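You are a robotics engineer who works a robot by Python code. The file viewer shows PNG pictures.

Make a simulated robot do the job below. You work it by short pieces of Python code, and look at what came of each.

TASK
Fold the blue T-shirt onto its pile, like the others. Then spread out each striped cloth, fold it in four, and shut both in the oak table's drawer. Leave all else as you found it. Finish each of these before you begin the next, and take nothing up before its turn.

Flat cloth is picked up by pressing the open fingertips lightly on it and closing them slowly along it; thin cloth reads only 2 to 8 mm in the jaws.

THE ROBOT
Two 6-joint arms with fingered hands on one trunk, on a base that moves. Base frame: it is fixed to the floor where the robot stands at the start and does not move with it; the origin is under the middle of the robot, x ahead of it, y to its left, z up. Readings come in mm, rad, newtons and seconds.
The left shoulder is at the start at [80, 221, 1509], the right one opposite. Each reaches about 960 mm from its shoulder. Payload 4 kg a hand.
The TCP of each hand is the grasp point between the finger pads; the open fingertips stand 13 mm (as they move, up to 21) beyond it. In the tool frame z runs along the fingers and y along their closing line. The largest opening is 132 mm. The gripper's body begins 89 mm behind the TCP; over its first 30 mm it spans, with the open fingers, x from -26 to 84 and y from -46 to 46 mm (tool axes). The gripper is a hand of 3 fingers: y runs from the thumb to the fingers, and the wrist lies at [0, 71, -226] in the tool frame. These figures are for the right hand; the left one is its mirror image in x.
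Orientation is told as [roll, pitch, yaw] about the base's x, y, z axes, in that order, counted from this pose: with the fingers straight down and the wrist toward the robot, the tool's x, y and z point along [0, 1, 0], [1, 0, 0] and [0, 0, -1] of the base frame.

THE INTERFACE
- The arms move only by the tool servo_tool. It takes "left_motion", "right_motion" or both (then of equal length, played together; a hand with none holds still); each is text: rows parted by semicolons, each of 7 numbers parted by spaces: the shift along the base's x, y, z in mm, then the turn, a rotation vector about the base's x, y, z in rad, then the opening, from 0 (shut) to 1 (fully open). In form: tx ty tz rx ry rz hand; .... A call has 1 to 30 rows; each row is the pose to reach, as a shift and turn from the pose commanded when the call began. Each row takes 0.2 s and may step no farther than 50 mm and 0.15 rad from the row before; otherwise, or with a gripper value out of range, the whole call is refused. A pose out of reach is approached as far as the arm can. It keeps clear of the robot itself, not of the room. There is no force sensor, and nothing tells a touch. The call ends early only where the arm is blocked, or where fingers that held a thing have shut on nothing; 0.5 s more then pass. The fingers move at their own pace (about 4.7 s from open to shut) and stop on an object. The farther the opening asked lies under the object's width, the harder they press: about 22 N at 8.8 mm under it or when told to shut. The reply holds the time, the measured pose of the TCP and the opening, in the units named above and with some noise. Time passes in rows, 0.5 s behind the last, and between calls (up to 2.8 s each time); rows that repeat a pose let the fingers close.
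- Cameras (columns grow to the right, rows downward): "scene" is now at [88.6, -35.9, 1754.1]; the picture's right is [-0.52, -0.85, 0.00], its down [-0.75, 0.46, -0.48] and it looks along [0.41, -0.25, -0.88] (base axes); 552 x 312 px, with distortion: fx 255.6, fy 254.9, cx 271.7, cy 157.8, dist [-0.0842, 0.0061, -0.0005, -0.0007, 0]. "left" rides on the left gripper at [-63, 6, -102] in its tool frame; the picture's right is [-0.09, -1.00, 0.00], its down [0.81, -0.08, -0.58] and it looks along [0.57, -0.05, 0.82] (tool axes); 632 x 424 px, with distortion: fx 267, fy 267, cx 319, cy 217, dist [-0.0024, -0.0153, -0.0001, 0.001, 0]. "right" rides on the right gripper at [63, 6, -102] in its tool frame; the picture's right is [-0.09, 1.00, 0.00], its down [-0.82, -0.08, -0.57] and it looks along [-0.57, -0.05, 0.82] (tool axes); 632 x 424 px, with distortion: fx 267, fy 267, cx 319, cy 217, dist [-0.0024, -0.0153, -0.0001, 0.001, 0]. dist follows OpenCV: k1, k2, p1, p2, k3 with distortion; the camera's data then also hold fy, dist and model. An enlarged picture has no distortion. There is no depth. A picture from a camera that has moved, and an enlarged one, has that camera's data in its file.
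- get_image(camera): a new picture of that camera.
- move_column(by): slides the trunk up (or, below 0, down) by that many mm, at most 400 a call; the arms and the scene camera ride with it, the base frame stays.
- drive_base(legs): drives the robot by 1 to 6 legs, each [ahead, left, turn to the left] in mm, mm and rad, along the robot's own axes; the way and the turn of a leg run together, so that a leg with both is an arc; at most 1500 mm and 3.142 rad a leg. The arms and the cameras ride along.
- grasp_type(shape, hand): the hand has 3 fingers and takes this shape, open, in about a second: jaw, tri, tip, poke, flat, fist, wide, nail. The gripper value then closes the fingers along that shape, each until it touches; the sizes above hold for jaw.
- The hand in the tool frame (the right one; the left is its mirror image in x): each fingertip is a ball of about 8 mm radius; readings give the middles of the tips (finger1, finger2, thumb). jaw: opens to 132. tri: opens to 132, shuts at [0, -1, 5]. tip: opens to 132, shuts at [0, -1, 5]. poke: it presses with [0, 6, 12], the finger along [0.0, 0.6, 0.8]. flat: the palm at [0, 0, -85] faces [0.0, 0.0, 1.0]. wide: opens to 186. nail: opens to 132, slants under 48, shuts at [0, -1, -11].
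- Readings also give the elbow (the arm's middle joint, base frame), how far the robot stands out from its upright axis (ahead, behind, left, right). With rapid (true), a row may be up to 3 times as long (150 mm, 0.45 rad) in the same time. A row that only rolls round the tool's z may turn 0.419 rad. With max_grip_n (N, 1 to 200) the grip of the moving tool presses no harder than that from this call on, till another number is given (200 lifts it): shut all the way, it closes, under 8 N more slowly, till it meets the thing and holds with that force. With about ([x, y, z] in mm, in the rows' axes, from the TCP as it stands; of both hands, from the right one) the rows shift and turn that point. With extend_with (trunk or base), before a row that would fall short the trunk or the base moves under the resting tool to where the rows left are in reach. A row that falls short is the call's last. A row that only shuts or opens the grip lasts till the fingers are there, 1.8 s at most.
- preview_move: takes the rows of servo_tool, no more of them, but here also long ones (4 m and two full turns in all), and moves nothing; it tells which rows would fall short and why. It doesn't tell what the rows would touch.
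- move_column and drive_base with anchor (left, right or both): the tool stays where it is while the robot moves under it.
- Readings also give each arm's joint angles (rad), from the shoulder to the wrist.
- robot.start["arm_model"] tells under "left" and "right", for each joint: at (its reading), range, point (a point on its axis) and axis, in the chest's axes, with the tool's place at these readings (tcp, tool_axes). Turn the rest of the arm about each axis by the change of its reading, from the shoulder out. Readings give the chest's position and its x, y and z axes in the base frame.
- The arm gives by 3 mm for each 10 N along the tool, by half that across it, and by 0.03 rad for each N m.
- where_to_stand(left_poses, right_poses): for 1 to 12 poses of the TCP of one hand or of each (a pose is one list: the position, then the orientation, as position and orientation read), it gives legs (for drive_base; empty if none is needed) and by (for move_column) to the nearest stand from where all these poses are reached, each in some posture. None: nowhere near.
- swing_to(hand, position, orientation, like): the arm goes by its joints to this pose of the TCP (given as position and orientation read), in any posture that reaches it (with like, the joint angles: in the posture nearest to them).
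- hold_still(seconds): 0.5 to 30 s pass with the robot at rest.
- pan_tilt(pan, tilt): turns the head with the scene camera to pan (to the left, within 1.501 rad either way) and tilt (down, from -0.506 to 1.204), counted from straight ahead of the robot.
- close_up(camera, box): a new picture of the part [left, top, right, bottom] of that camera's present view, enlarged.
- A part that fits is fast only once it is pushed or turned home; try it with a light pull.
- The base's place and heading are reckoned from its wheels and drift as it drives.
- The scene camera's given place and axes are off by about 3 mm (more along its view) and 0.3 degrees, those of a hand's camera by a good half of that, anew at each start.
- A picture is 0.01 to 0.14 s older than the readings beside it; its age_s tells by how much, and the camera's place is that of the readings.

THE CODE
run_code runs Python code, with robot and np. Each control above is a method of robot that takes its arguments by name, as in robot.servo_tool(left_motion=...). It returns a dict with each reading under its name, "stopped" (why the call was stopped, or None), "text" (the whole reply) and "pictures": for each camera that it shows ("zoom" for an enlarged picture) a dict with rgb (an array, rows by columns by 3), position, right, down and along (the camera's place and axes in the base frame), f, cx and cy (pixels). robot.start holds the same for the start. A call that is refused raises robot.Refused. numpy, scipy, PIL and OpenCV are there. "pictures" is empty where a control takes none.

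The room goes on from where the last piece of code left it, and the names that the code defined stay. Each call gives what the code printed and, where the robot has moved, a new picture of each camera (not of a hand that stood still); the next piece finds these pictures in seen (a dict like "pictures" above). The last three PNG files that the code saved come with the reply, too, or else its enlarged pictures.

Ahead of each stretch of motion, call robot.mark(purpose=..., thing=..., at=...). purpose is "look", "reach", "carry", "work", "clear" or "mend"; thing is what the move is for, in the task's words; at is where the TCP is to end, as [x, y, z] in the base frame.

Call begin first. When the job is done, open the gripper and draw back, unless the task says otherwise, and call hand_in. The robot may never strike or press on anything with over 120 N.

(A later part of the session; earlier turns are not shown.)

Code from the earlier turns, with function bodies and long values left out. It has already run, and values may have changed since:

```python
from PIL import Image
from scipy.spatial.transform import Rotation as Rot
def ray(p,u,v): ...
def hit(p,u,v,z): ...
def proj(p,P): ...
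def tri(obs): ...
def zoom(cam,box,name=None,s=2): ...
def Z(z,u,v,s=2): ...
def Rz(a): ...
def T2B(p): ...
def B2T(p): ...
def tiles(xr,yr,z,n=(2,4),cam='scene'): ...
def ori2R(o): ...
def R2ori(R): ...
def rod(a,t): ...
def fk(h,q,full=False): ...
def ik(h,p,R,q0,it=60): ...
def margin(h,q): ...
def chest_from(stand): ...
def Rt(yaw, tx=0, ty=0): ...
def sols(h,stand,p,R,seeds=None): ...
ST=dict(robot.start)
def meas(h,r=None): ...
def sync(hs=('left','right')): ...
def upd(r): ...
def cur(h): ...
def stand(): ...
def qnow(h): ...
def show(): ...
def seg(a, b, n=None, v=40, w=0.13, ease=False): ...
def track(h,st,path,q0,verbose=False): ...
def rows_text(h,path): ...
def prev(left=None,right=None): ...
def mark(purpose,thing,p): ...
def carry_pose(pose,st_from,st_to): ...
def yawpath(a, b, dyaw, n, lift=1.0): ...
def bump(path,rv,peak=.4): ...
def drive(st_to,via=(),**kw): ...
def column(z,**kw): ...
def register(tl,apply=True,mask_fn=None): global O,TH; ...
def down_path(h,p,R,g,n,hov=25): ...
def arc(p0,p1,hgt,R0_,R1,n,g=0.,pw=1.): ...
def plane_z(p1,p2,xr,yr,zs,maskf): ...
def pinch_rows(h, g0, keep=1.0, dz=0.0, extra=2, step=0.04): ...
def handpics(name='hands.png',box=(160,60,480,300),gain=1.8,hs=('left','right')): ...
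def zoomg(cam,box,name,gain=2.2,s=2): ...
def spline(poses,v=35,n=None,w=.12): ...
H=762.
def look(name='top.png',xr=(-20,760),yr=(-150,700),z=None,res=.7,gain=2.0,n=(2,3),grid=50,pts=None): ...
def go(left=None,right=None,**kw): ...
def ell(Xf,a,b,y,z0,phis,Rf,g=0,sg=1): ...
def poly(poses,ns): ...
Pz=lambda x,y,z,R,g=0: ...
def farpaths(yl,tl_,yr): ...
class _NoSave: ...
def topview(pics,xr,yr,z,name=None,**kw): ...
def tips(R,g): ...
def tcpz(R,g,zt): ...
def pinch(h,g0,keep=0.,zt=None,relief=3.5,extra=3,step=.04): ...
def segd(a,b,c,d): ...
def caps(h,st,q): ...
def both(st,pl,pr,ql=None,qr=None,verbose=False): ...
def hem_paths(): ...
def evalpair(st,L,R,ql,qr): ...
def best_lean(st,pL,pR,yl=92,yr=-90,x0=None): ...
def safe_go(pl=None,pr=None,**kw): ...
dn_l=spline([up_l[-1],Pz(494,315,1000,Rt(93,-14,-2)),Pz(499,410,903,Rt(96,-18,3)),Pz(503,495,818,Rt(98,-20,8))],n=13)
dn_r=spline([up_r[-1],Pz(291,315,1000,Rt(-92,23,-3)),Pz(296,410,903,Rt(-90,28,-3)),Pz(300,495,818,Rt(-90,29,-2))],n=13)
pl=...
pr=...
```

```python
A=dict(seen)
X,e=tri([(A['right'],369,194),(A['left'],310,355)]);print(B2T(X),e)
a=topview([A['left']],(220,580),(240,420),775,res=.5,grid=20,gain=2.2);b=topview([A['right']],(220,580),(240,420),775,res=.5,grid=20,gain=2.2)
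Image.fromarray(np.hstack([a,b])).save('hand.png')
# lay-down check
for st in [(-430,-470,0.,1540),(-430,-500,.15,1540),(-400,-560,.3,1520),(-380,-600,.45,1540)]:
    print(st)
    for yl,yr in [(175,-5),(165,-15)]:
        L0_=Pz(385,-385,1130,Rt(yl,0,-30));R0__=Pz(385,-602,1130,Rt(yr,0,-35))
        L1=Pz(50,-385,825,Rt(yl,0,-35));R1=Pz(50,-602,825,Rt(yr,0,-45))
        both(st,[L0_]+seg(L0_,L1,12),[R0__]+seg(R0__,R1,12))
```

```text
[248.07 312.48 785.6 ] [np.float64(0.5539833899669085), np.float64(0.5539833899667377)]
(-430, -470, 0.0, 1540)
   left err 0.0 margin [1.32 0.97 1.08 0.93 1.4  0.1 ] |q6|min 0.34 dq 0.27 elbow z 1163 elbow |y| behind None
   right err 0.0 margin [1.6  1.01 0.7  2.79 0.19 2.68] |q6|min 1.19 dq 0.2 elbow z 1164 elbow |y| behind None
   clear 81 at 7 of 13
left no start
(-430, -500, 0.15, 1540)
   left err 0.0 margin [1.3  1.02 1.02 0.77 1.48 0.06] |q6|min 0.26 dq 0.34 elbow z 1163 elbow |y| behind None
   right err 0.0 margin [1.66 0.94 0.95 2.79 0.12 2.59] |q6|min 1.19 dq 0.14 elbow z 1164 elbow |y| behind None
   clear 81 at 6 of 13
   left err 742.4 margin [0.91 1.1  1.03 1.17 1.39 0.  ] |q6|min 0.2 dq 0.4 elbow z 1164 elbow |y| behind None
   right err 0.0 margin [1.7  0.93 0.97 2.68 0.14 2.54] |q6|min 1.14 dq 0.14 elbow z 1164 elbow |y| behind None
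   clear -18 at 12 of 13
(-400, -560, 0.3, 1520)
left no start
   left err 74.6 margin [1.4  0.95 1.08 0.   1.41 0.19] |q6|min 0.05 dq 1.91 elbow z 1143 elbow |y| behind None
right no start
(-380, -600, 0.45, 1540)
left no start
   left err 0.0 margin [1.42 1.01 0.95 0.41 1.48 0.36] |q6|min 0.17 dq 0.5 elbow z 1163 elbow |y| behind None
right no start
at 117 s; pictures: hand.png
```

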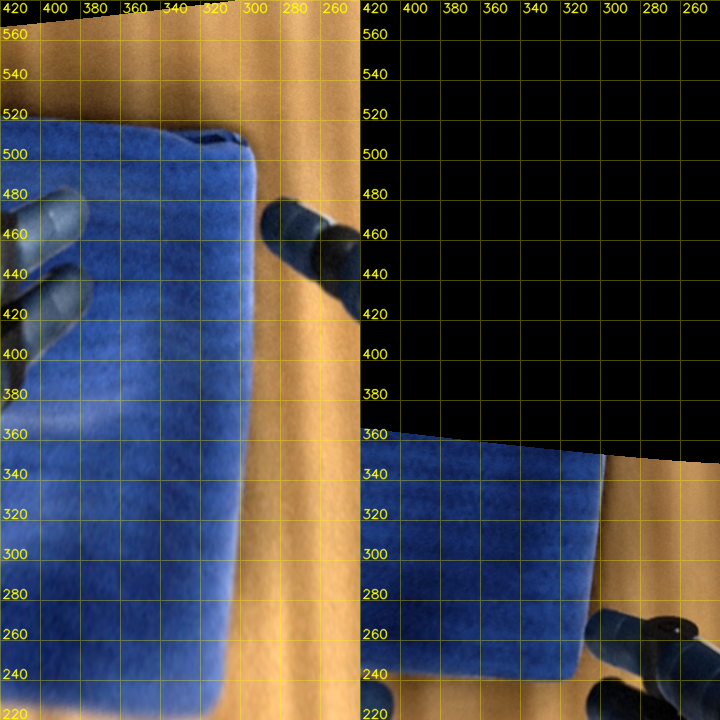

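```python
qL=np.array([.3,.3,1.5,.5,-1.,2.3]);qR=np.array([-.3,.3,1.5,.3,-1.6,.7])
for st in [(-330,-790,.5,1540),(-360,-740,.35,1540),(-380,-700,.3,1540),(-400,-760,.3,1540)]:
    print(st)
    for tl_,tr_ in [(20,30),(30,40)]:
        L0_=Pz(385,-385,1130,Rt(182,0,-tl_*.6));R0__=Pz(385,-602,1130,Rt(0,0,-tr_))
        L1=Pz(50,-385,825,Rt(182,0,-tl_));R1=Pz(50,-602,825,Rt(0,0,-tr_))
        print(both(st,[L0_]*2+seg(L0_,L1,12),[R0__]*2+seg(R0__,R1,12),qL,qR))
```

```text
(-330, -790, 0.5, 1540)
   left err 0.0 margin [1.63 1.09 0.76 1.76 1.17 0.17] |q6|min 0.51 dq 0.21 elbow z 1163 elbow |y| behind None
   right err 38.8 margin [1.22 1.19 1.07 2.7  0.   1.88] |q6|min 1.43 dq 0.08 elbow z 1167 elbow |y| behind None
   clear 75 at 1 of 14
(array([ 0.06, -0.06,  1.29,  1.1 , -0.51,  1.82]), array([-0.65,  0.03,  1.32,  0.16, -1.43,  1.12]))
   left err 0.0 margin [1.64 1.06 0.89 1.26 1.25 0.2 ] |q6|min 0.48 dq 0.24 elbow z 1163 elbow |y| behind None
   right err 0.0 margin [1.12 1.16 1.   2.86 0.03 1.76] |q6|min 1.32 dq 0.08 elbow z 1166 elbow |y| behind None
   clear 80 at 13 of 14
(array([ 0.11, -0.09,  1.23,  1.6 , -0.55,  1.32]), array([-0.75,  0.01,  1.31,  0.  , -1.32,  1.25]))
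(-360, -740, 0.35, 1540)
   left err 0.0 margin [1.7  1.01 0.89 1.85 1.14 0.05] |q6|min 0.39 dq 0.25 elbow z 1163 elbow |y| behind None
   right err 0.0 margin [1.23 1.2  1.03 2.71 0.   2.04] |q6|min 1.45 dq 0.1 elbow z 1168 elbow |y| behind None
   clear 80 at 13 of 14
(array([ 0.06, -0.14,  1.37,  1.01, -0.39,  1.98]), array([-0.64,  0.05,  1.3 ,  0.15, -1.45,  0.96]))
   left err 0.0 margin [1.71 0.98 1.01 1.16 1.22 0.07] |q6|min 0.36 dq 0.32 elbow z 1163 elbow |y| behind None
   right err 0.0 margin [1.14 1.15 1.07 2.86 0.1  1.92] |q6|min 1.32 dq 0.09 elbow z 1166 elbow |y| behind None
   clear 80 at 13 of 14
(array([ 0.11, -0.17,  1.31,  1.7 , -0.41,  1.29]), array([-0.73,  0.  ,  1.31,  0.  , -1.32,  1.08]))
(-380, -700, 0.3, 1540)
   left err 10.7 margin [1.69 1.   0.88 2.02 1.15 0.  ] |q6|min 0.29 dq 0.27 elbow z 1163 elbow |y| behind None
   right err 0.0 margin [1.29 1.17 0.96 2.73 0.02 2.15] |q6|min 1.47 dq 0.11 elbow z 1167 elbow |y| behind None
   clear 80 at 13 of 14
(array([-0.03, -0.16,  1.38,  0.84, -0.29,  2.21]), array([-0.57,  0.02,  1.33,  0.14, -1.47,  0.85]))
   left err 5.7 margin [1.69 0.96 1.   1.02 1.24 0.  ] |q6|min 0.23 dq 0.47 elbow z 1163 elbow |y| behind None
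   right err 0.0 margin [1.21 1.12 1.07 2.86 0.12 2.04] |q6|min 1.32 dq 0.09 elbow z 1165 elbow |y| behind None
   clear 80 at 13 of 14
(array([ 0.  , -0.19,  1.32,  1.85, -0.27,  1.2 ]), array([-0.66, -0.03,  1.35,  0.  , -1.32,  0.96]))
(-400, -760, 0.3, 1540)
   left err 0.0 margin [1.73 1.1  0.6  1.83 1.22 0.12] |q6|min 0.41 dq 0.23 elbow z 1164 elbow |y| behind None
   right err 0.0 margin [1.24 1.11 0.52 2.72 0.17 2.1 ] |q6|min 1.42 dq 0.2 elbow z 1180 elbow |y| behind None
   clear 80 at 13 of 14
(array([ 0.13, -0.05,  1.28,  1.03, -0.41,  1.95]), array([-0.63,  0.2 ,  1.11,  0.14, -1.42,  0.9 ]))
   left err 0.0 margin [1.69 1.07 0.77 1.18 1.31 0.14] |q6|min 0.38 dq 0.29 elbow z 1163 elbow |y| behind None
   right err 0.0 margin [1.16 1.29 0.84 2.86 0.25 2.  ] |q6|min 1.29 dq 0.12 elbow z 1175 elbow |y| behind None
   clear 80 at 13 of 14
(array([ 0.18, -0.08,  1.22,  1.68, -0.43,  1.31]), array([-0.7 ,  0.14,  1.15,  0.  , -1.29,  1.  ]))
at 117 s; pictures: none, as the robot has not moved
```

```python
def pose_from_pad(h_inner,pad,R,g):
    t=tips(R,g); c=t[:2].mean(0) if h_inner=='fingers' else t[2]
    return (np.array(pad,float)-c,R,g)
def leanR(yaw,lean):  # lean about the hand's own x: fingers point toward +Y side
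    ax=Rz(np.radians(yaw))@np.array([0,1.,0]); ax=ax*np.sign(ax[0])
    return Rot.from_rotvec(ax*np.radians(lean)).as_matrix()@Rt(yaw)
padL=(498,345,779.5);padR=(280,359,779.5)
gL=pose_from_pad('fingers',padL,leanR(83,10),.34);gR=pose_from_pad('thumb',padR,leanR(-95,9),.34)
print(gL[0],gL[0]+tips(gL[1],.34),gR[0],gR[0]+tips(gR[1],.34),sep='\n')
pl=spline([cur('left'),(gL[0]+[0,0,30],gL[1],.34),(gL[0]+[0,0,6],gL[1],.34)],n=4)+[(gL[0]+[0,0,3],gL[1],.34),gL]
pr=spline([cur('right'),(gR[0]+[0,0,30],gR[1],.34),(gR[0]+[0,0,6],gR[1],.34)],n=4)+[(gR[0]+[0,0,3],gR[1],.34),gR]
both(stand(),pl,pr,qnow('left'),qnow('right'))
mark('reach','blue T-shirt',gL[0]);safe_go(pl,pr);show()
```

```text
[494.25 314.42 778.94]
[[486.09 346.46 779.5 ]
 [509.91 343.54 779.5 ]
 [490.56 284.39 769.44]]
[277.24 327.43 778.63]
[[286.64 297.18 769.13]
 [262.73 299.27 769.13]
 [280.   359.   779.5 ]]
   left err 0.0 margin [1.8  1.36 0.91 2.35 0.31 1.04] |q6|min 1.6 dq 0.06 elbow z 1001 elbow |y| behind None
   right err 0.0 margin [1.14 1.08 0.66 2.03 0.62 0.89] |q6|min 1.25 dq 0.07 elbow z 983 elbow |y| behind None
   clear 31 at 2 of 6
left meas [493.2 314.4 780.3] cmd [494.2 314.4 778.9] z [ 0.02  0.17 -0.98] yaw 83 w 46.2 q [-0.06  0.2   1.52  0.51 -1.61  1.81] tips [[-12.4, 31.0, 5.0], [11.8, 30.6, 5.0], [0.4, -32.2, 3.9]]
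right meas [276.2 328.  779.3] cmd [277.2 327.4 778.6] z [ 0.02  0.16 -0.99] yaw -95 w 45.1 q [-0.74 -0.07  1.78  0.73 -1.24  2.07] tips [[12.0, 29.8, 5.5], [-11.6, 29.5, 5.1], [0.4, -32.7, 3.9]]
stand [ -69.01  289.76   -0.25 1359.6 ] t 118.2
at 118 s; pictures: scene, right, left
```

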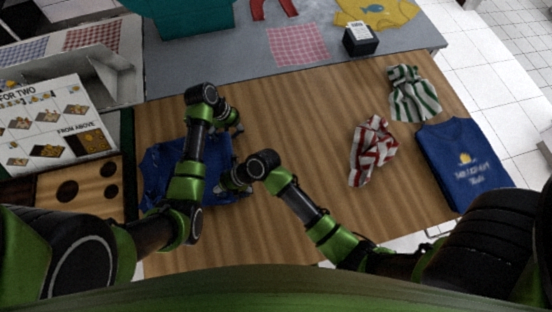

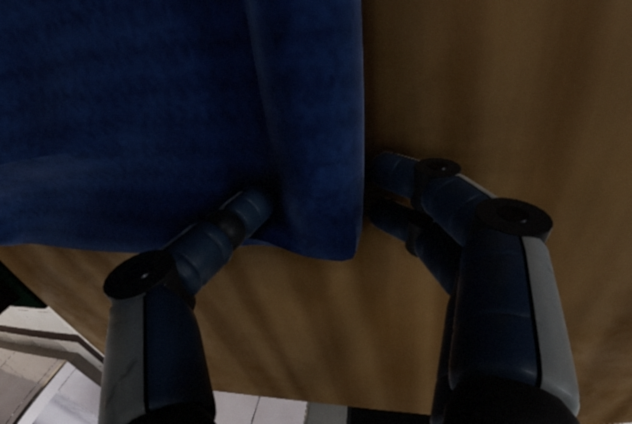

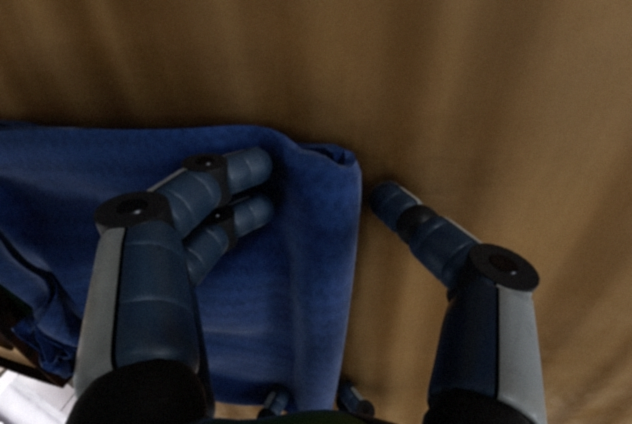

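```python
pl=[];pr=[]
for i in range(1,7):
    g=.34-.2*i/6; d=2*(8+66*g)+1
    pl.append(pose_from_pad('fingers',padL,leanR(83,np.degrees(np.arcsin(10/d))),g)); pr.append(pose_from_pad('thumb',padR,leanR(-95,np.degrees(np.arcsin(9.8/d))),g))
for g in (.1,.06,.02,0,0,0):
    pl.append((pl[5][0]+[0,3,2],pl[5][1],g));pr.append((pr[5][0]+[0,3,2],pr[5][1],g))
mark('work','blue T-shirt',pl[-1][0]);go(pl,pr,max_grip_n=20);show();handpics(box=(200,80,440,290),gain=2.5)
```

```text
left meas [494.4 329.3 782.2] cmd [495.8 330.2 781.2] z [ 0.04  0.28 -0.96] yaw 83 w 15.5 q [-0.09  0.21  1.53  0.41 -1.64  1.83] tips [[-12.2, 12.8, 4.1], [11.7, 12.8, 4.7], [0.0, -10.5, 1.0]]
right meas [277.7 343.3 781.3] cmd [278.4 343.4 780.4] z [ 0.02  0.27 -0.96] yaw -95 w 15.2 q [-0.72 -0.08  1.75  0.87 -1.19  1.99] tips [[11.7, 11.2, 3.1], [-11.8, 13.5, 4.7], [-0.1, -10.4, 1.1]]
stand [ -68.98  289.67   -0.25 1359.6 ] t 121.1
at 121 s; pictures: scene, right, left, hands.png
```

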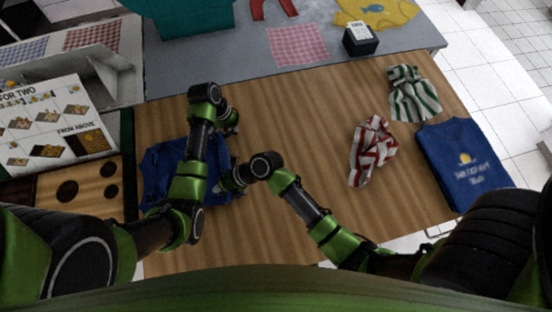

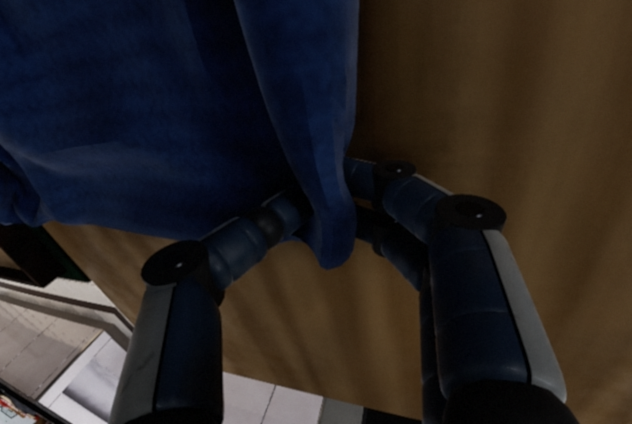

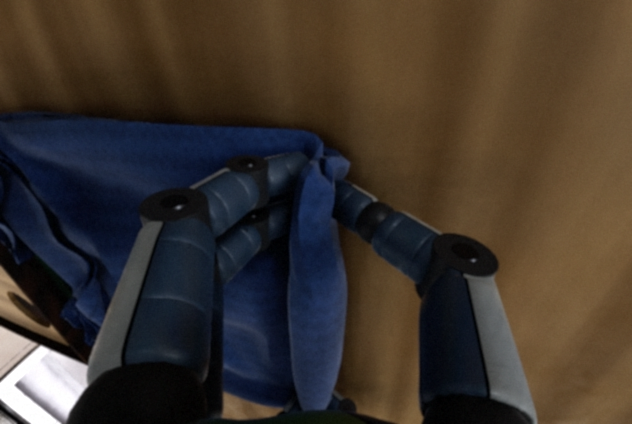

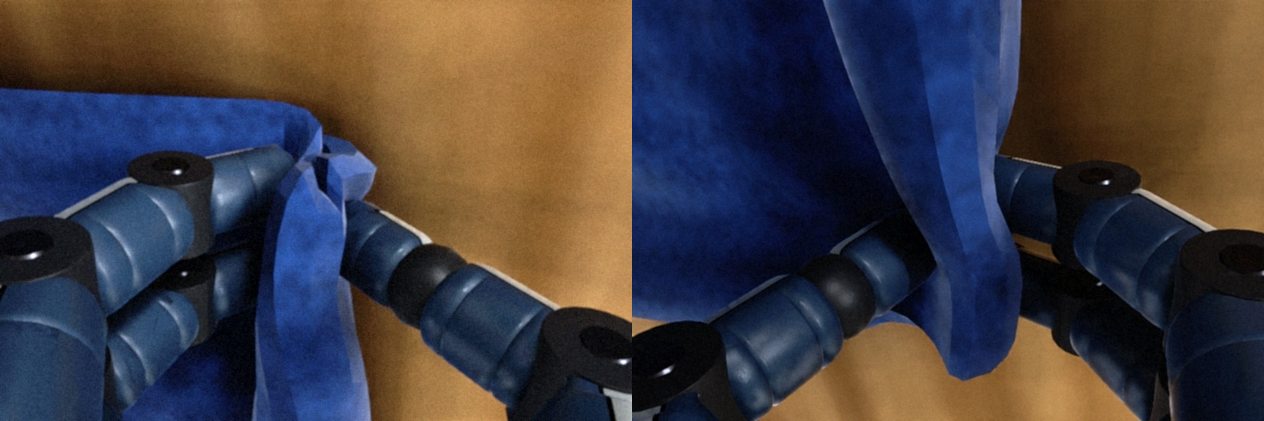

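```python
a=cur('left');b=cur('right')
pl=spline([a,(a[0]+[0,4,25],a[1],0),(a[0]+[0,25,110],leanR(83,10),0),(a[0]+[0,30,205],Rot.from_rotvec([0,-.12,0]).as_matrix()@leanR(83,4),0)],v=25)
pr=spline([b,(b[0]+[0,4,25],b[1],0),(b[0]+[-1,25,110],leanR(-95,16),0),(b[0]+[-2,30,205],leanR(-95,20),0)],n=len(pl))
both(stand(),pl,pr,qnow('left'),qnow('right'))
mark('carry','blue T-shirt',pl[-1][0]+[0,0,190])
if safe_go(pl,pr) is not None:
    print(ST['left_grip_width'],ST['right_grip_width'])
    column(1550);show();_=zoomg('scene',[130,70,370,230],'a.png')
```

```text
left err 22.1 margin [1.79 1.37 0.54 2.17 0.   1.01] |q6|min 1.69 dq 0.06 elbow z 1002 elbow |y| behind None
   right err 0.0 margin [1.1  1.08 0.39 2.01 0.5  0.57] |q6|min 1.22 dq 0.06 elbow z 983 elbow |y| behind None
   clear -34 at 8 of 9
NOT RUN: left hand would fall short: row 8, 9 (row 8: joint 5 at its end (1 is at the shoulder); short by 8.0 mm and 0.0 rad; the last pose is in reach with the trunk moved by 50.0 mm; with extend_with the robot looks for a place from which the rows are in reach)
right hand would fall short: row 7, 8, 9 (row 7: the arm would meet the other arm; short by 4.0 mm and 0.0 rad; the last pose is in reach with the trunk moved by -50.0 mm; with extend_with the robot looks for a place from which the rows are in reach)
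left fingertips at the last pose, as now bent (base frame): [[1277.0, 139.0, 985.0], [1256.0, 150.0, 982.0], [1256.0, 124.0, 985.0]]
right fingertips at the last pose, as now bent (base frame): [[1066.0, 209.0, 978.0], [1044.0, 218.0, 977.0], [1064.0, 232.0, 989.0]]
at 121 s; pictures: scene
```

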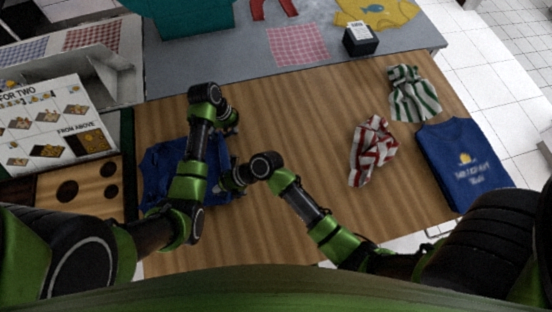

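```python
a=cur('left');b=cur('right')
def rotpair(c,ang,half=108.9):
    d=Rz(np.radians(ang))@((a[0]-b[0])*[1,1,0]); d=d/np.linalg.norm(d)*half; return np.array(c)+d,np.array(c)-d
print(np.linalg.norm(a[0]-b[0]))
k1=rotpair((387,325,810),0);k2=rotpair((387,270,880),3,109.5);k3=rotpair((387,190,950),10,110)
pl=spline([a,(k1[0],leanR(83,15),0),(k2[0],leanR(86,8),0),(k3[0],Rot.from_rotvec([0,-.1,0]).as_matrix()@leanR(93,0),0)],v=26)
pr=spline([b,(k1[1],leanR(-95,16),0),(k2[1],leanR(-92,17),0),(k3[1],Rot.from_rotvec([0,-.1,0]).as_matrix()@leanR(-85,18),0)],n=len(pl))
both(stand(),pl,pr,qnow('left'),qnow('right'))
mark('carry','blue T-shirt',pl[-1][0]+[0,0,220])
if safe_go(pl,pr) is not None:
    print(ST['left_grip_width'],ST['right_grip_width'])
    column(1575);show();_=zoomg('scene',[170,70,410,230],'a.png')
```

```text
217.8458773732982
   left err 0.0 margin [1.64 1.38 0.73 2.31 0.25 0.74] |q6|min 1.66 dq 0.05 elbow z 1003 elbow |y| behind None
   right err 0.0 margin [1.18 1.05 0.34 1.74 0.08 0.96] |q6|min 1.25 dq 0.09 elbow z 983 elbow |y| behind None
   clear 34 at 0 of 9
12.9 14.8
left meas [ 496.4  202.  1164.6] cmd [ 496.4  202.  1164.6] z [ 0.1  0.  -1. ] yaw 93 w 12.9 q [-0.23  0.32  1.85  0.55 -1.67  2.26] tips [[-12.3, 11.4, 4.0], [11.9, 12.5, 3.7], [0.0, -10.5, 1.0]]
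right meas [ 277.7  176.8 1164.5] cmd [ 277.7  176.8 1164.5] z [ 0.07  0.31 -0.95] yaw -83 w 14.8 q [-0.2  -0.07  2.24  1.12 -1.93  1.95] tips [[11.7, 11.2, 3.1], [-12.0, 12.4, 3.5], [-0.1, -10.4, 1.1]]
stand [ -67.71  288.86   -0.25 1574.9 ] t 127.5
at 128 s; pictures: scene, right, left, a.png
```

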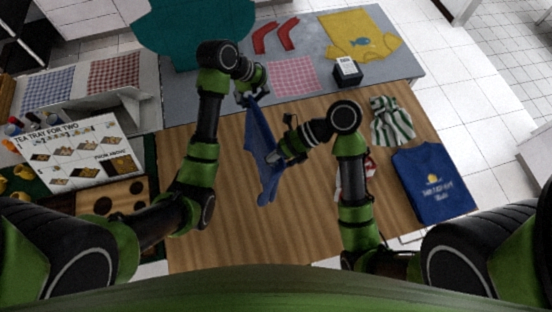

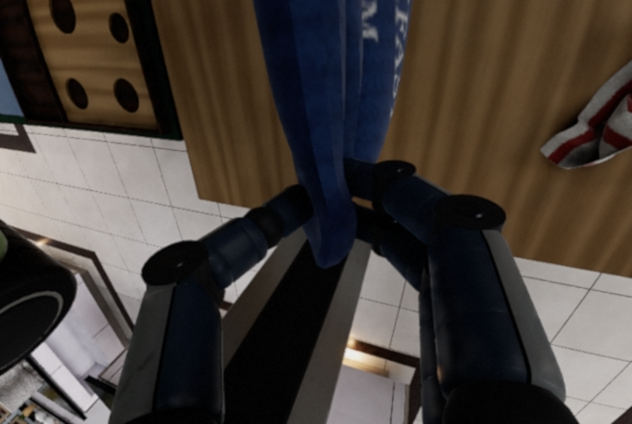

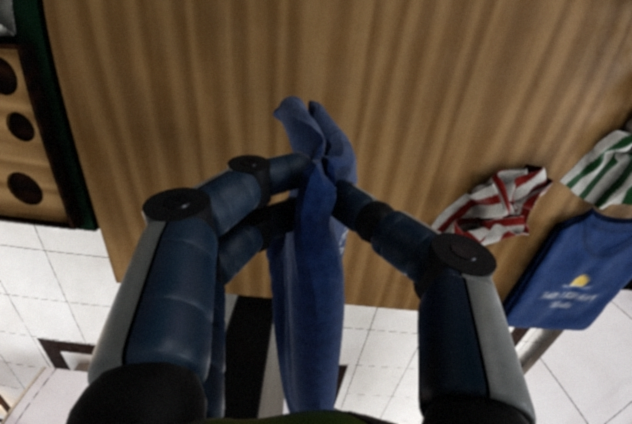

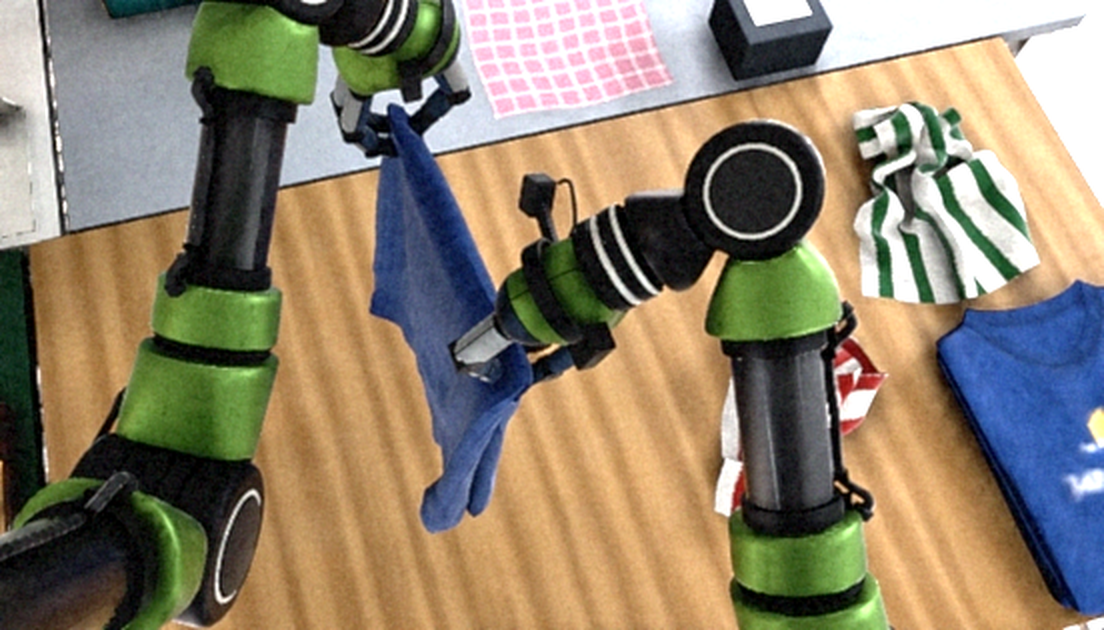

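```python
mark('carry','blue T-shirt',(0,-480,1165))
drive((-380,-780,.4,1575),via=[(-380,50,-.05)]);upd(robot.pan_tilt(pan=0.05,tilt=1.05));show()
tl=tiles((-50,760),(-700,720),H,(3,4)); register(tl,False)
_=topview(tl,(-150,800),(-760,400),H,'top.png',res=.8,gain=1.6,grid=50)
```

```text
legs [[-273.64, -283.215, 0.199], [-145.736, -824.26, 0.45]]
left meas [ 124.8 -499.8 1165.5] cmd [ 124.3 -498.1 1165.4] z [ 0.08  0.06 -0.99] yaw 130 w 12.9 q [-0.23  0.32  1.85  0.55 -1.67  2.26] tips [[-12.3, 11.4, 4.0], [11.9, 12.5, 3.7], [0.1, -9.1, 0.0]]
right meas [ -34.9 -651.6 1165.2] cmd [ -35.5 -649.9 1165.1] z [-0.13  0.29 -0.95] yaw -47 w 14.4 q [-0.2  -0.07  2.24  1.12 -1.93  1.95] tips [[11.7, 11.2, 3.1], [-12.0, 12.4, 3.5], [-0.1, -10.4, 1.1]]
stand [-378.44 -769.32    0.39 1575.  ] t 135.6
reg [6.1354, 0.3837, -0.0023] 162 70 61 med [np.float64(0.0), np.float64(0.5), np.float64(-8.6)] 0.65
at 136 s; pictures: scene, right, left, top.png
```

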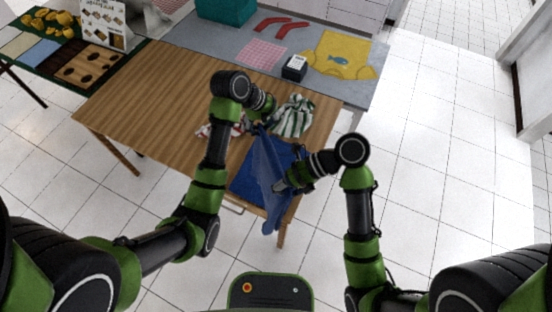

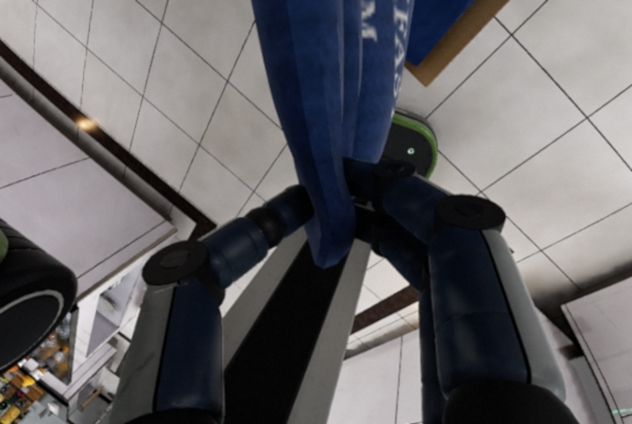

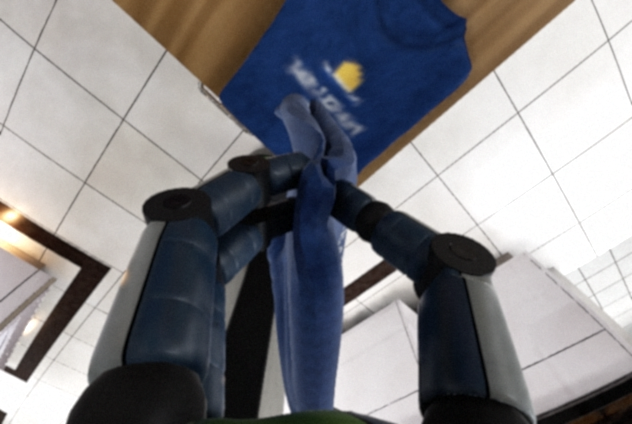

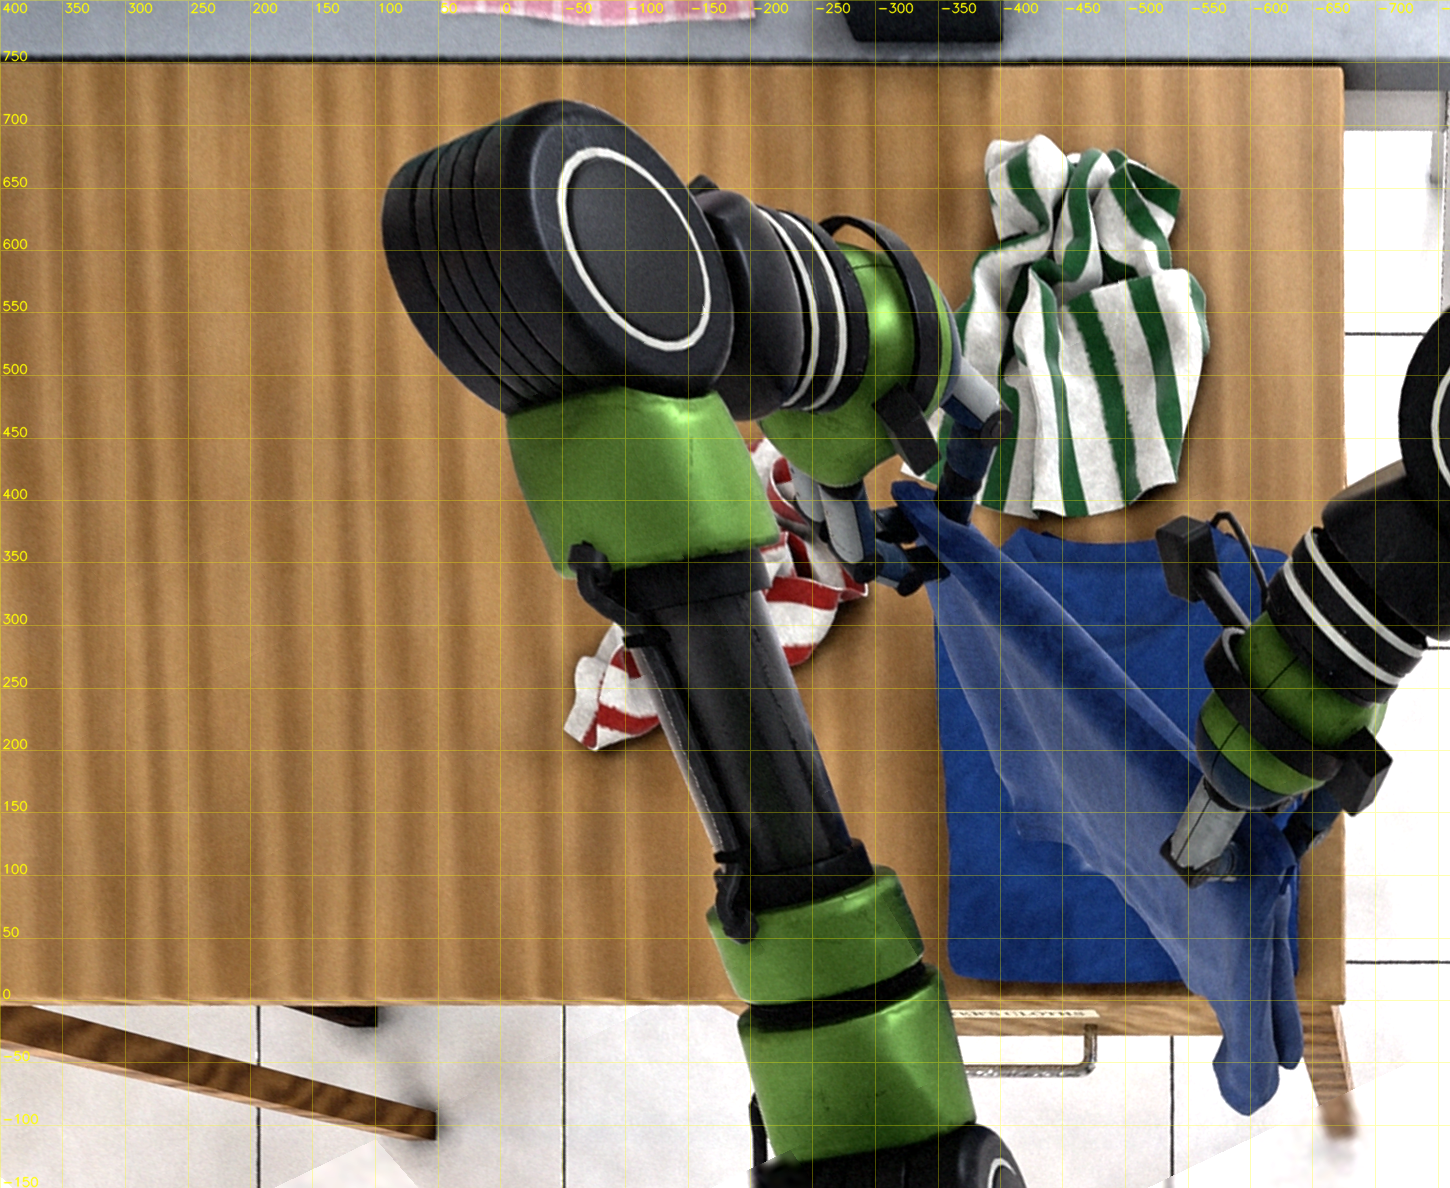

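```python
A=dict(seen)
a=topview(tl,(-40,420),(-700,-300),792,res=.6,grid=50,gain=1.8);b=topview([A['left']],(-40,420),(-700,-300),792,res=.6,grid=50,gain=1.5)
Image.fromarray(np.hstack([a,b])).save('hand.png')
```

```text
at 136 s; pictures: hand.png
```

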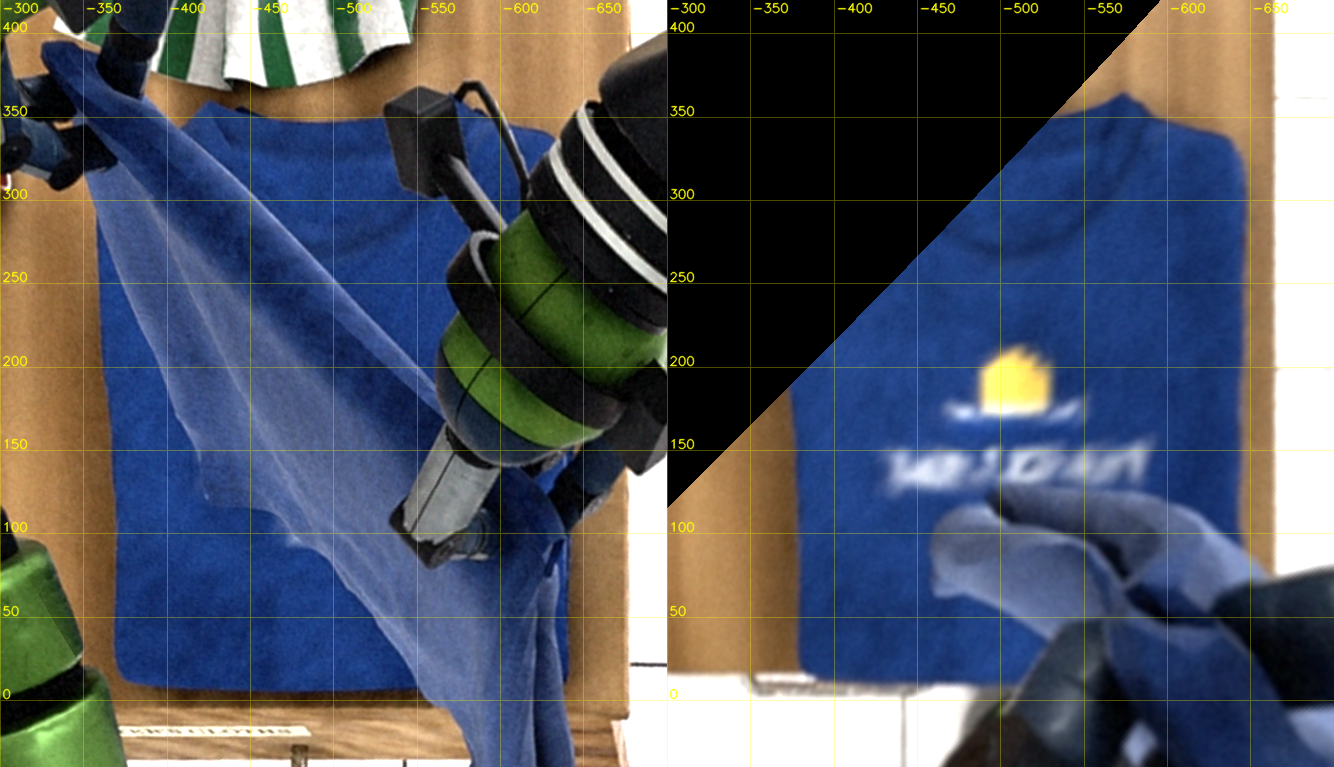

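```python
a=cur('left');b=cur('right')
c0=(a[0]+b[0])/2; d0=a[0]-b[0]; an0=np.arctan2(d0[1],d0[0]); half=np.linalg.norm(d0)/2
def pairpath(c0,c1,an0,an1,half0,half1,RL0,RL1,RR0,RR1,n,g=0,ease=True):
    L=[];R=[]
    rl=Rot.from_matrix(RL1@RL0.T).as_rotvec();rr=Rot.from_matrix(RR1@RR0.T).as_rotvec()
    for i in range(1,n+1):
        t=i/n; s=(1-np.cos(np.pi*t))/2*.7+.3*t if ease else t
        c=np.array(c0)+(np.array(c1)-c0)*s; an=an0+(an1-an0)*s; d=np.array([np.cos(an),np.sin(an),0])*(half0+(half1-half0)*s)
        L.append((c+d,Rot.from_rotvec(rl*s).as_matrix()@RL0,g));R.append((c-d,Rot.from_rotvec(rr*s).as_matrix()@RR0,g))
    return L,R
YC=-503
RL1=Rt(174,0,-16);RR1=Rt(-2,0,-33)
pl,pr=pairpath(c0,(392,YC,1145),an0,np.pi/2,half,half,a[1],RL1,b[1],RR1,18)
l2,r2=pairpath((392,YC,1145),(372,YC,1106),np.pi/2,np.pi/2,half,half,RL1,RL1,RR1,RR1,3,ease=False)
l3,r3=pairpath((372,YC,1106),(56,YC-1,826),np.pi/2,np.pi/2,half,half,RL1,Rt(174,0,-35),RR1,Rt(-2,0,-45),18,ease=False)
both(stand(),pl+l2+l3,pr+r2+r3,qnow('left'),qnow('right'));prev(pl+l2+l3,pr+r2+r3)
```

```text
left err 0.0 margin [1.65 1.17 0.51 0.84 0.36 0.44] |q6|min 0.43 dq 0.17 elbow z 1201 elbow |y| behind None
   right err 110.6 margin [1.17 1.11 0.36 1.75 0.   1.07] |q6|min 1.11 dq 0.13 elbow z 1199 elbow |y| behind None
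   clear 74 at 8 of 39
right hand would fall short: row 3, 4, 5, 6, 7, 8, 9, 10, 11, 12, 13, 14, 15, 16, 17, 18, 19, 20 (row 3: joint 5 at its end (1 is at the shoulder); short by 20.0 mm and 0.052 rad; another posture of the arm reaches the last pose; with extend_with the robot looks for a place from which the rows are in reach)
left fingertips at the last pose, as now bent (base frame): [[583.0, -406.0, 817.0], [572.0, -427.0, 816.0], [591.0, -424.0, 831.0]]
right fingertips at the last pose, as now bent (base frame): [[522.0, -619.0, 832.0], [513.0, -642.0, 832.0], [501.0, -623.0, 818.0]]
at 139 s; pictures: scene
```

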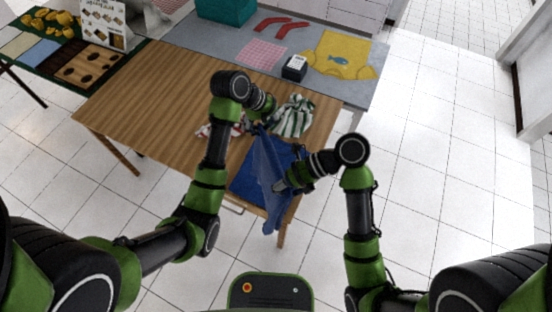

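```python
RR1=Rt(-2,0,-38)
pl,pr=pairpath(c0,(392,YC,1145),an0,np.pi/2,half,half,a[1],RL1,b[1],RR1,18)
pr=bump(pr,[0,-.36,0],.35)
l2,r2=pairpath((392,YC,1145),(372,YC,1106),np.pi/2,np.pi/2,half,half,RL1,RL1,RR1,RR1,3,ease=False)
l3,r3=pairpath((372,YC,1106),(56,YC-1,826),np.pi/2,np.pi/2,half,half,RL1,Rt(174,0,-35),RR1,Rt(-2,0,-45),18,ease=False)
both(stand(),pl+l2+l3,pr+r2+r3,qnow('left'),qnow('right'));prev(pl+l2+l3,pr+r2+r3)
mark('carry','blue T-shirt',pl[-1][0])
if safe_go(pl,pr) is not None:
    show();z1=zoomg('scene',[215,70,355,200],'a.png',1.8)
```

```text
left err 0.0 margin [1.65 1.17 0.51 0.84 0.36 0.44] |q6|min 0.43 dq 0.17 elbow z 1201 elbow |y| behind None
   right err 4.4 margin [1.17 1.08 0.28 1.83 0.   1.12] |q6|min 1.11 dq 0.12 elbow z 1199 elbow |y| behind None
   clear 84 at 38 of 39
every row is in reach
left fingertips at the last pose, as now bent (base frame): [[583.0, -406.0, 817.0], [572.0, -427.0, 816.0], [591.0, -424.0, 831.0]]
right fingertips at the last pose, as now bent (base frame): [[522.0, -619.0, 832.0], [513.0, -642.0, 832.0], [501.0, -623.0, 818.0]]
left meas [ 391.3 -394.3 1144.8] cmd [ 392.  -392.8 1145. ] z [ 0.28  0.   -0.96] yaw 174 w 12.9 q [-0.17  0.93  0.65  0.41 -0.66  2.6 ] tips [[-12.3, 11.4, 4.0], [11.9, 12.5, 3.7], [0.1, -9.1, 0.0]]
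right meas [ 392.4 -614.  1145.3] cmd [ 392.  -613.2 1145. ] z [ 0.61  0.   -0.79] yaw -3 w 14.1 q [-0.16  0.73  1.09  0.04 -1.84  0.59] tips [[11.7, 11.2, 3.1], [-12.0, 12.4, 3.5], [-0.1, -10.4, 1.2]]
stand [-375.49 -767.79    0.39 1574.9 ] t 146.2
at 146 s; pictures: scene, right, left, a.png
```

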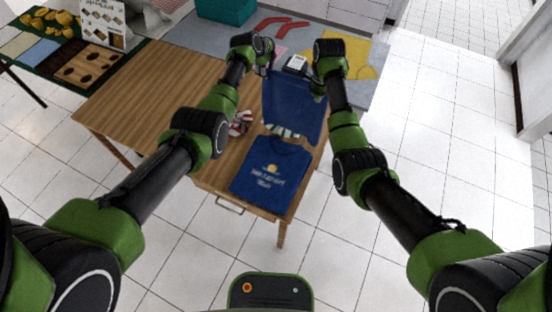

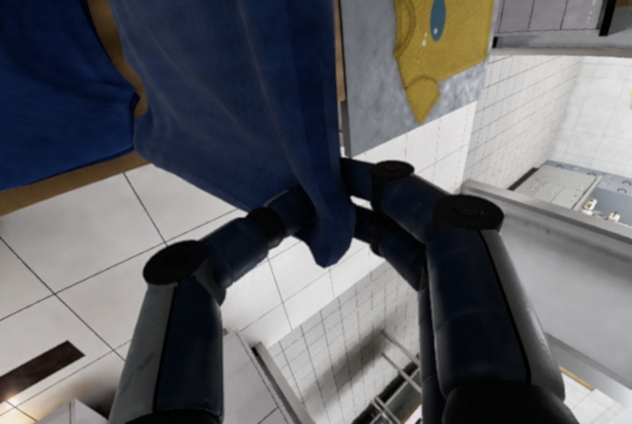

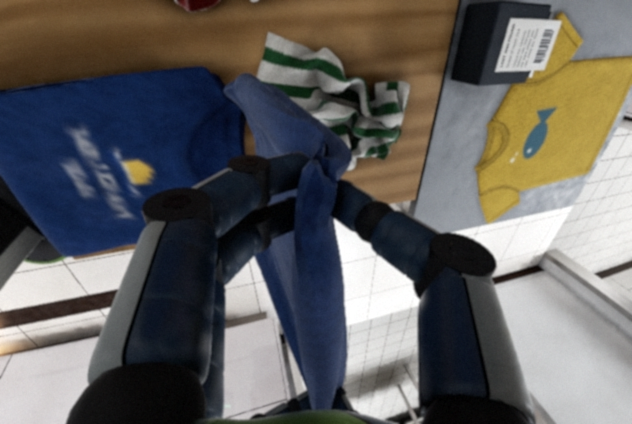

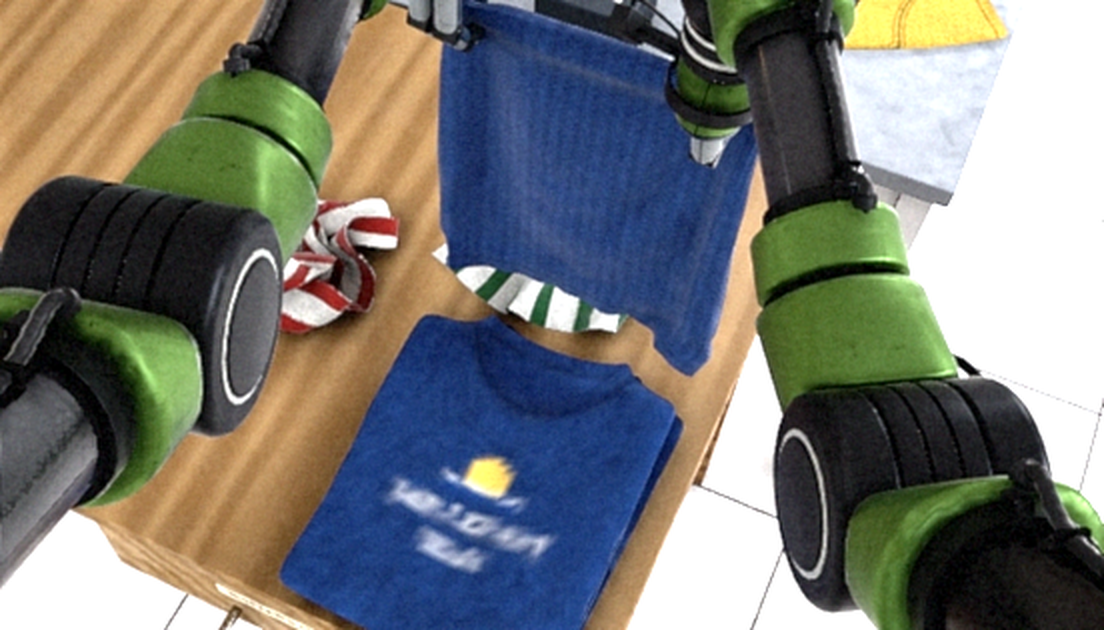

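```python
A=dict(seen)
print(B2T(tri([Z(z1,693,375),(A['right'],135,148)])[0]),tri([Z(z1,693,375),(A['right'],135,148)])[1])
print(B2T(tri([Z(z1,447,268),(A['left'],226,92)])[0]),tri([Z(z1,447,268),(A['left'],226,92)])[1])
a=topview([A['left']],(-40,420),(-700,-300),792,res=.6,grid=50,gain=1.5);b=topview([A['right']],(-40,420),(-700,-300),792,res=.6,grid=50,gain=1.8);c=topview([A['scene'],z1],(-40,420),(-700,-300),792,res=.6,grid=50,gain=1.8)
Image.fromarray(np.hstack([a,b,c])).save('hand.png')
```

```text
[ 341.2  -638.31  850.08] [np.float64(2.731597939564821), np.float64(2.73159793956479)]
[ 347.02 -386.72  867.87] [np.float64(6.295472040366224), np.float64(6.295472040366214)]
at 146 s; pictures: none, as the robot has not moved
```

```python
l2,r2=pairpath((392,YC,1145),(362,YC,1112),np.pi/2,np.pi/2,half,half,RL1,RL1,RR1,RR1,3,ease=False)
l3,r3=pairpath((362,YC,1112),(58,YC-1,828),np.pi/2,np.pi/2,half,half,RL1,Rt(174,0,-35),RR1,Rt(-2,0,-45),18,ease=False)
mark('carry','blue T-shirt',l3[-1][0])
if safe_go(l2+l3[:10],r2+r3[:10]) is not None:
    show();z1=zoomg('scene',[215,90,355,220],'a.png',1.8)
```

```text
left meas [ 192.5 -395.1  954.7] cmd [ 193.1 -393.4  954.2] z [ 0.44  0.   -0.9 ] yaw 173 w 12.6 q [-0.06  0.2   1.22  0.93 -0.47  2.04] tips [[-12.3, 11.4, 4.0], [11.9, 12.5, 3.7], [0.6, -10.1, 1.7]]
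right meas [ 192.6 -614.4  954.6] cmd [ 193.1 -613.7  954.2] z [ 0.66  0.   -0.75] yaw -3 w 14.1 q [-0.4   0.2   1.36 -0.   -1.51  0.82] tips [[11.7, 11.2, 3.1], [-12.0, 12.4, 3.5], [-0.1, -10.4, 1.2]]
stand [-378.19 -768.27    0.39 1575.  ] t 150.2
at 150 s; pictures: scene, right, left, a.png
```

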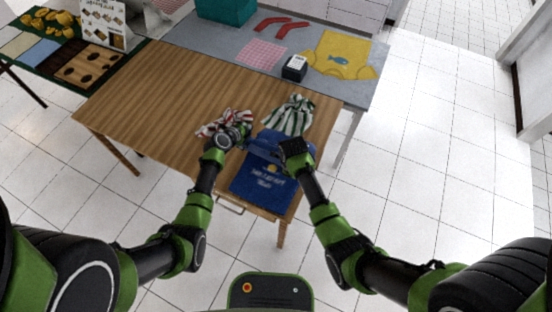

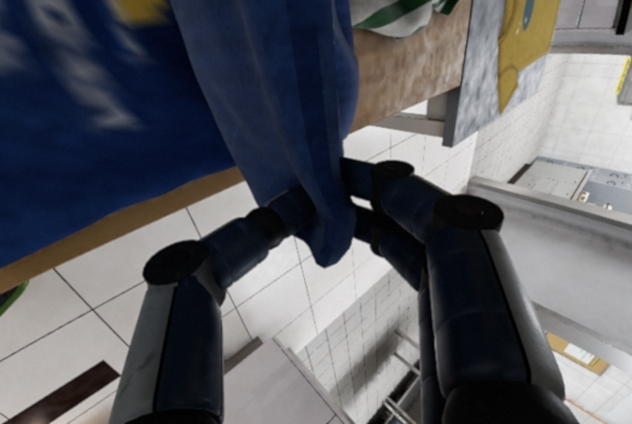

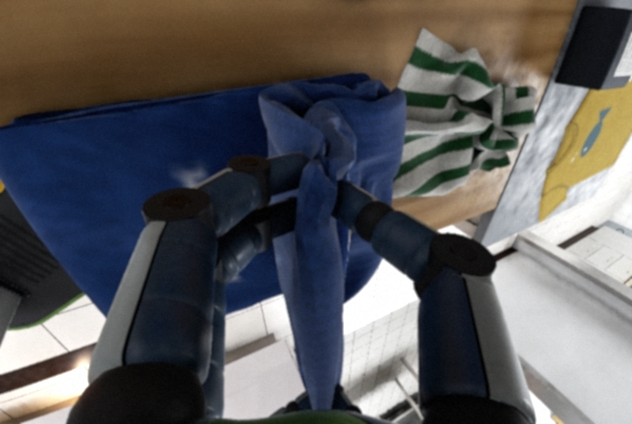

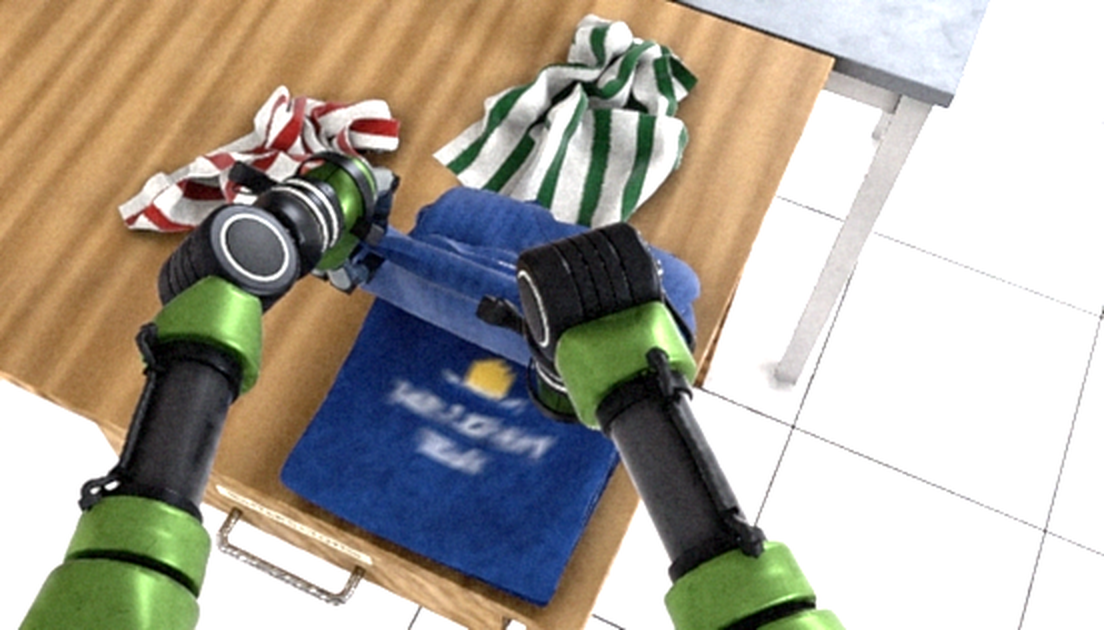

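```python
A=dict(seen)
z1=zoomg('scene',[240,118,325,166],'a.png',1.9);z2=zoomg('left',[240,50,460,220],'b.png',2.0)
a=topview([A['left'],z2],(150,450),(-700,-300),805,res=.5,grid=50,gain=1.8);c=topview([A['scene'],z1],(150,450),(-700,-300),805,res=.5,grid=50,gain=1.8)
Image.fromarray(np.hstack([a,c])).save('hand.png')
```

```text
at 153 s; pictures: a.png, b.png, hand.png
```

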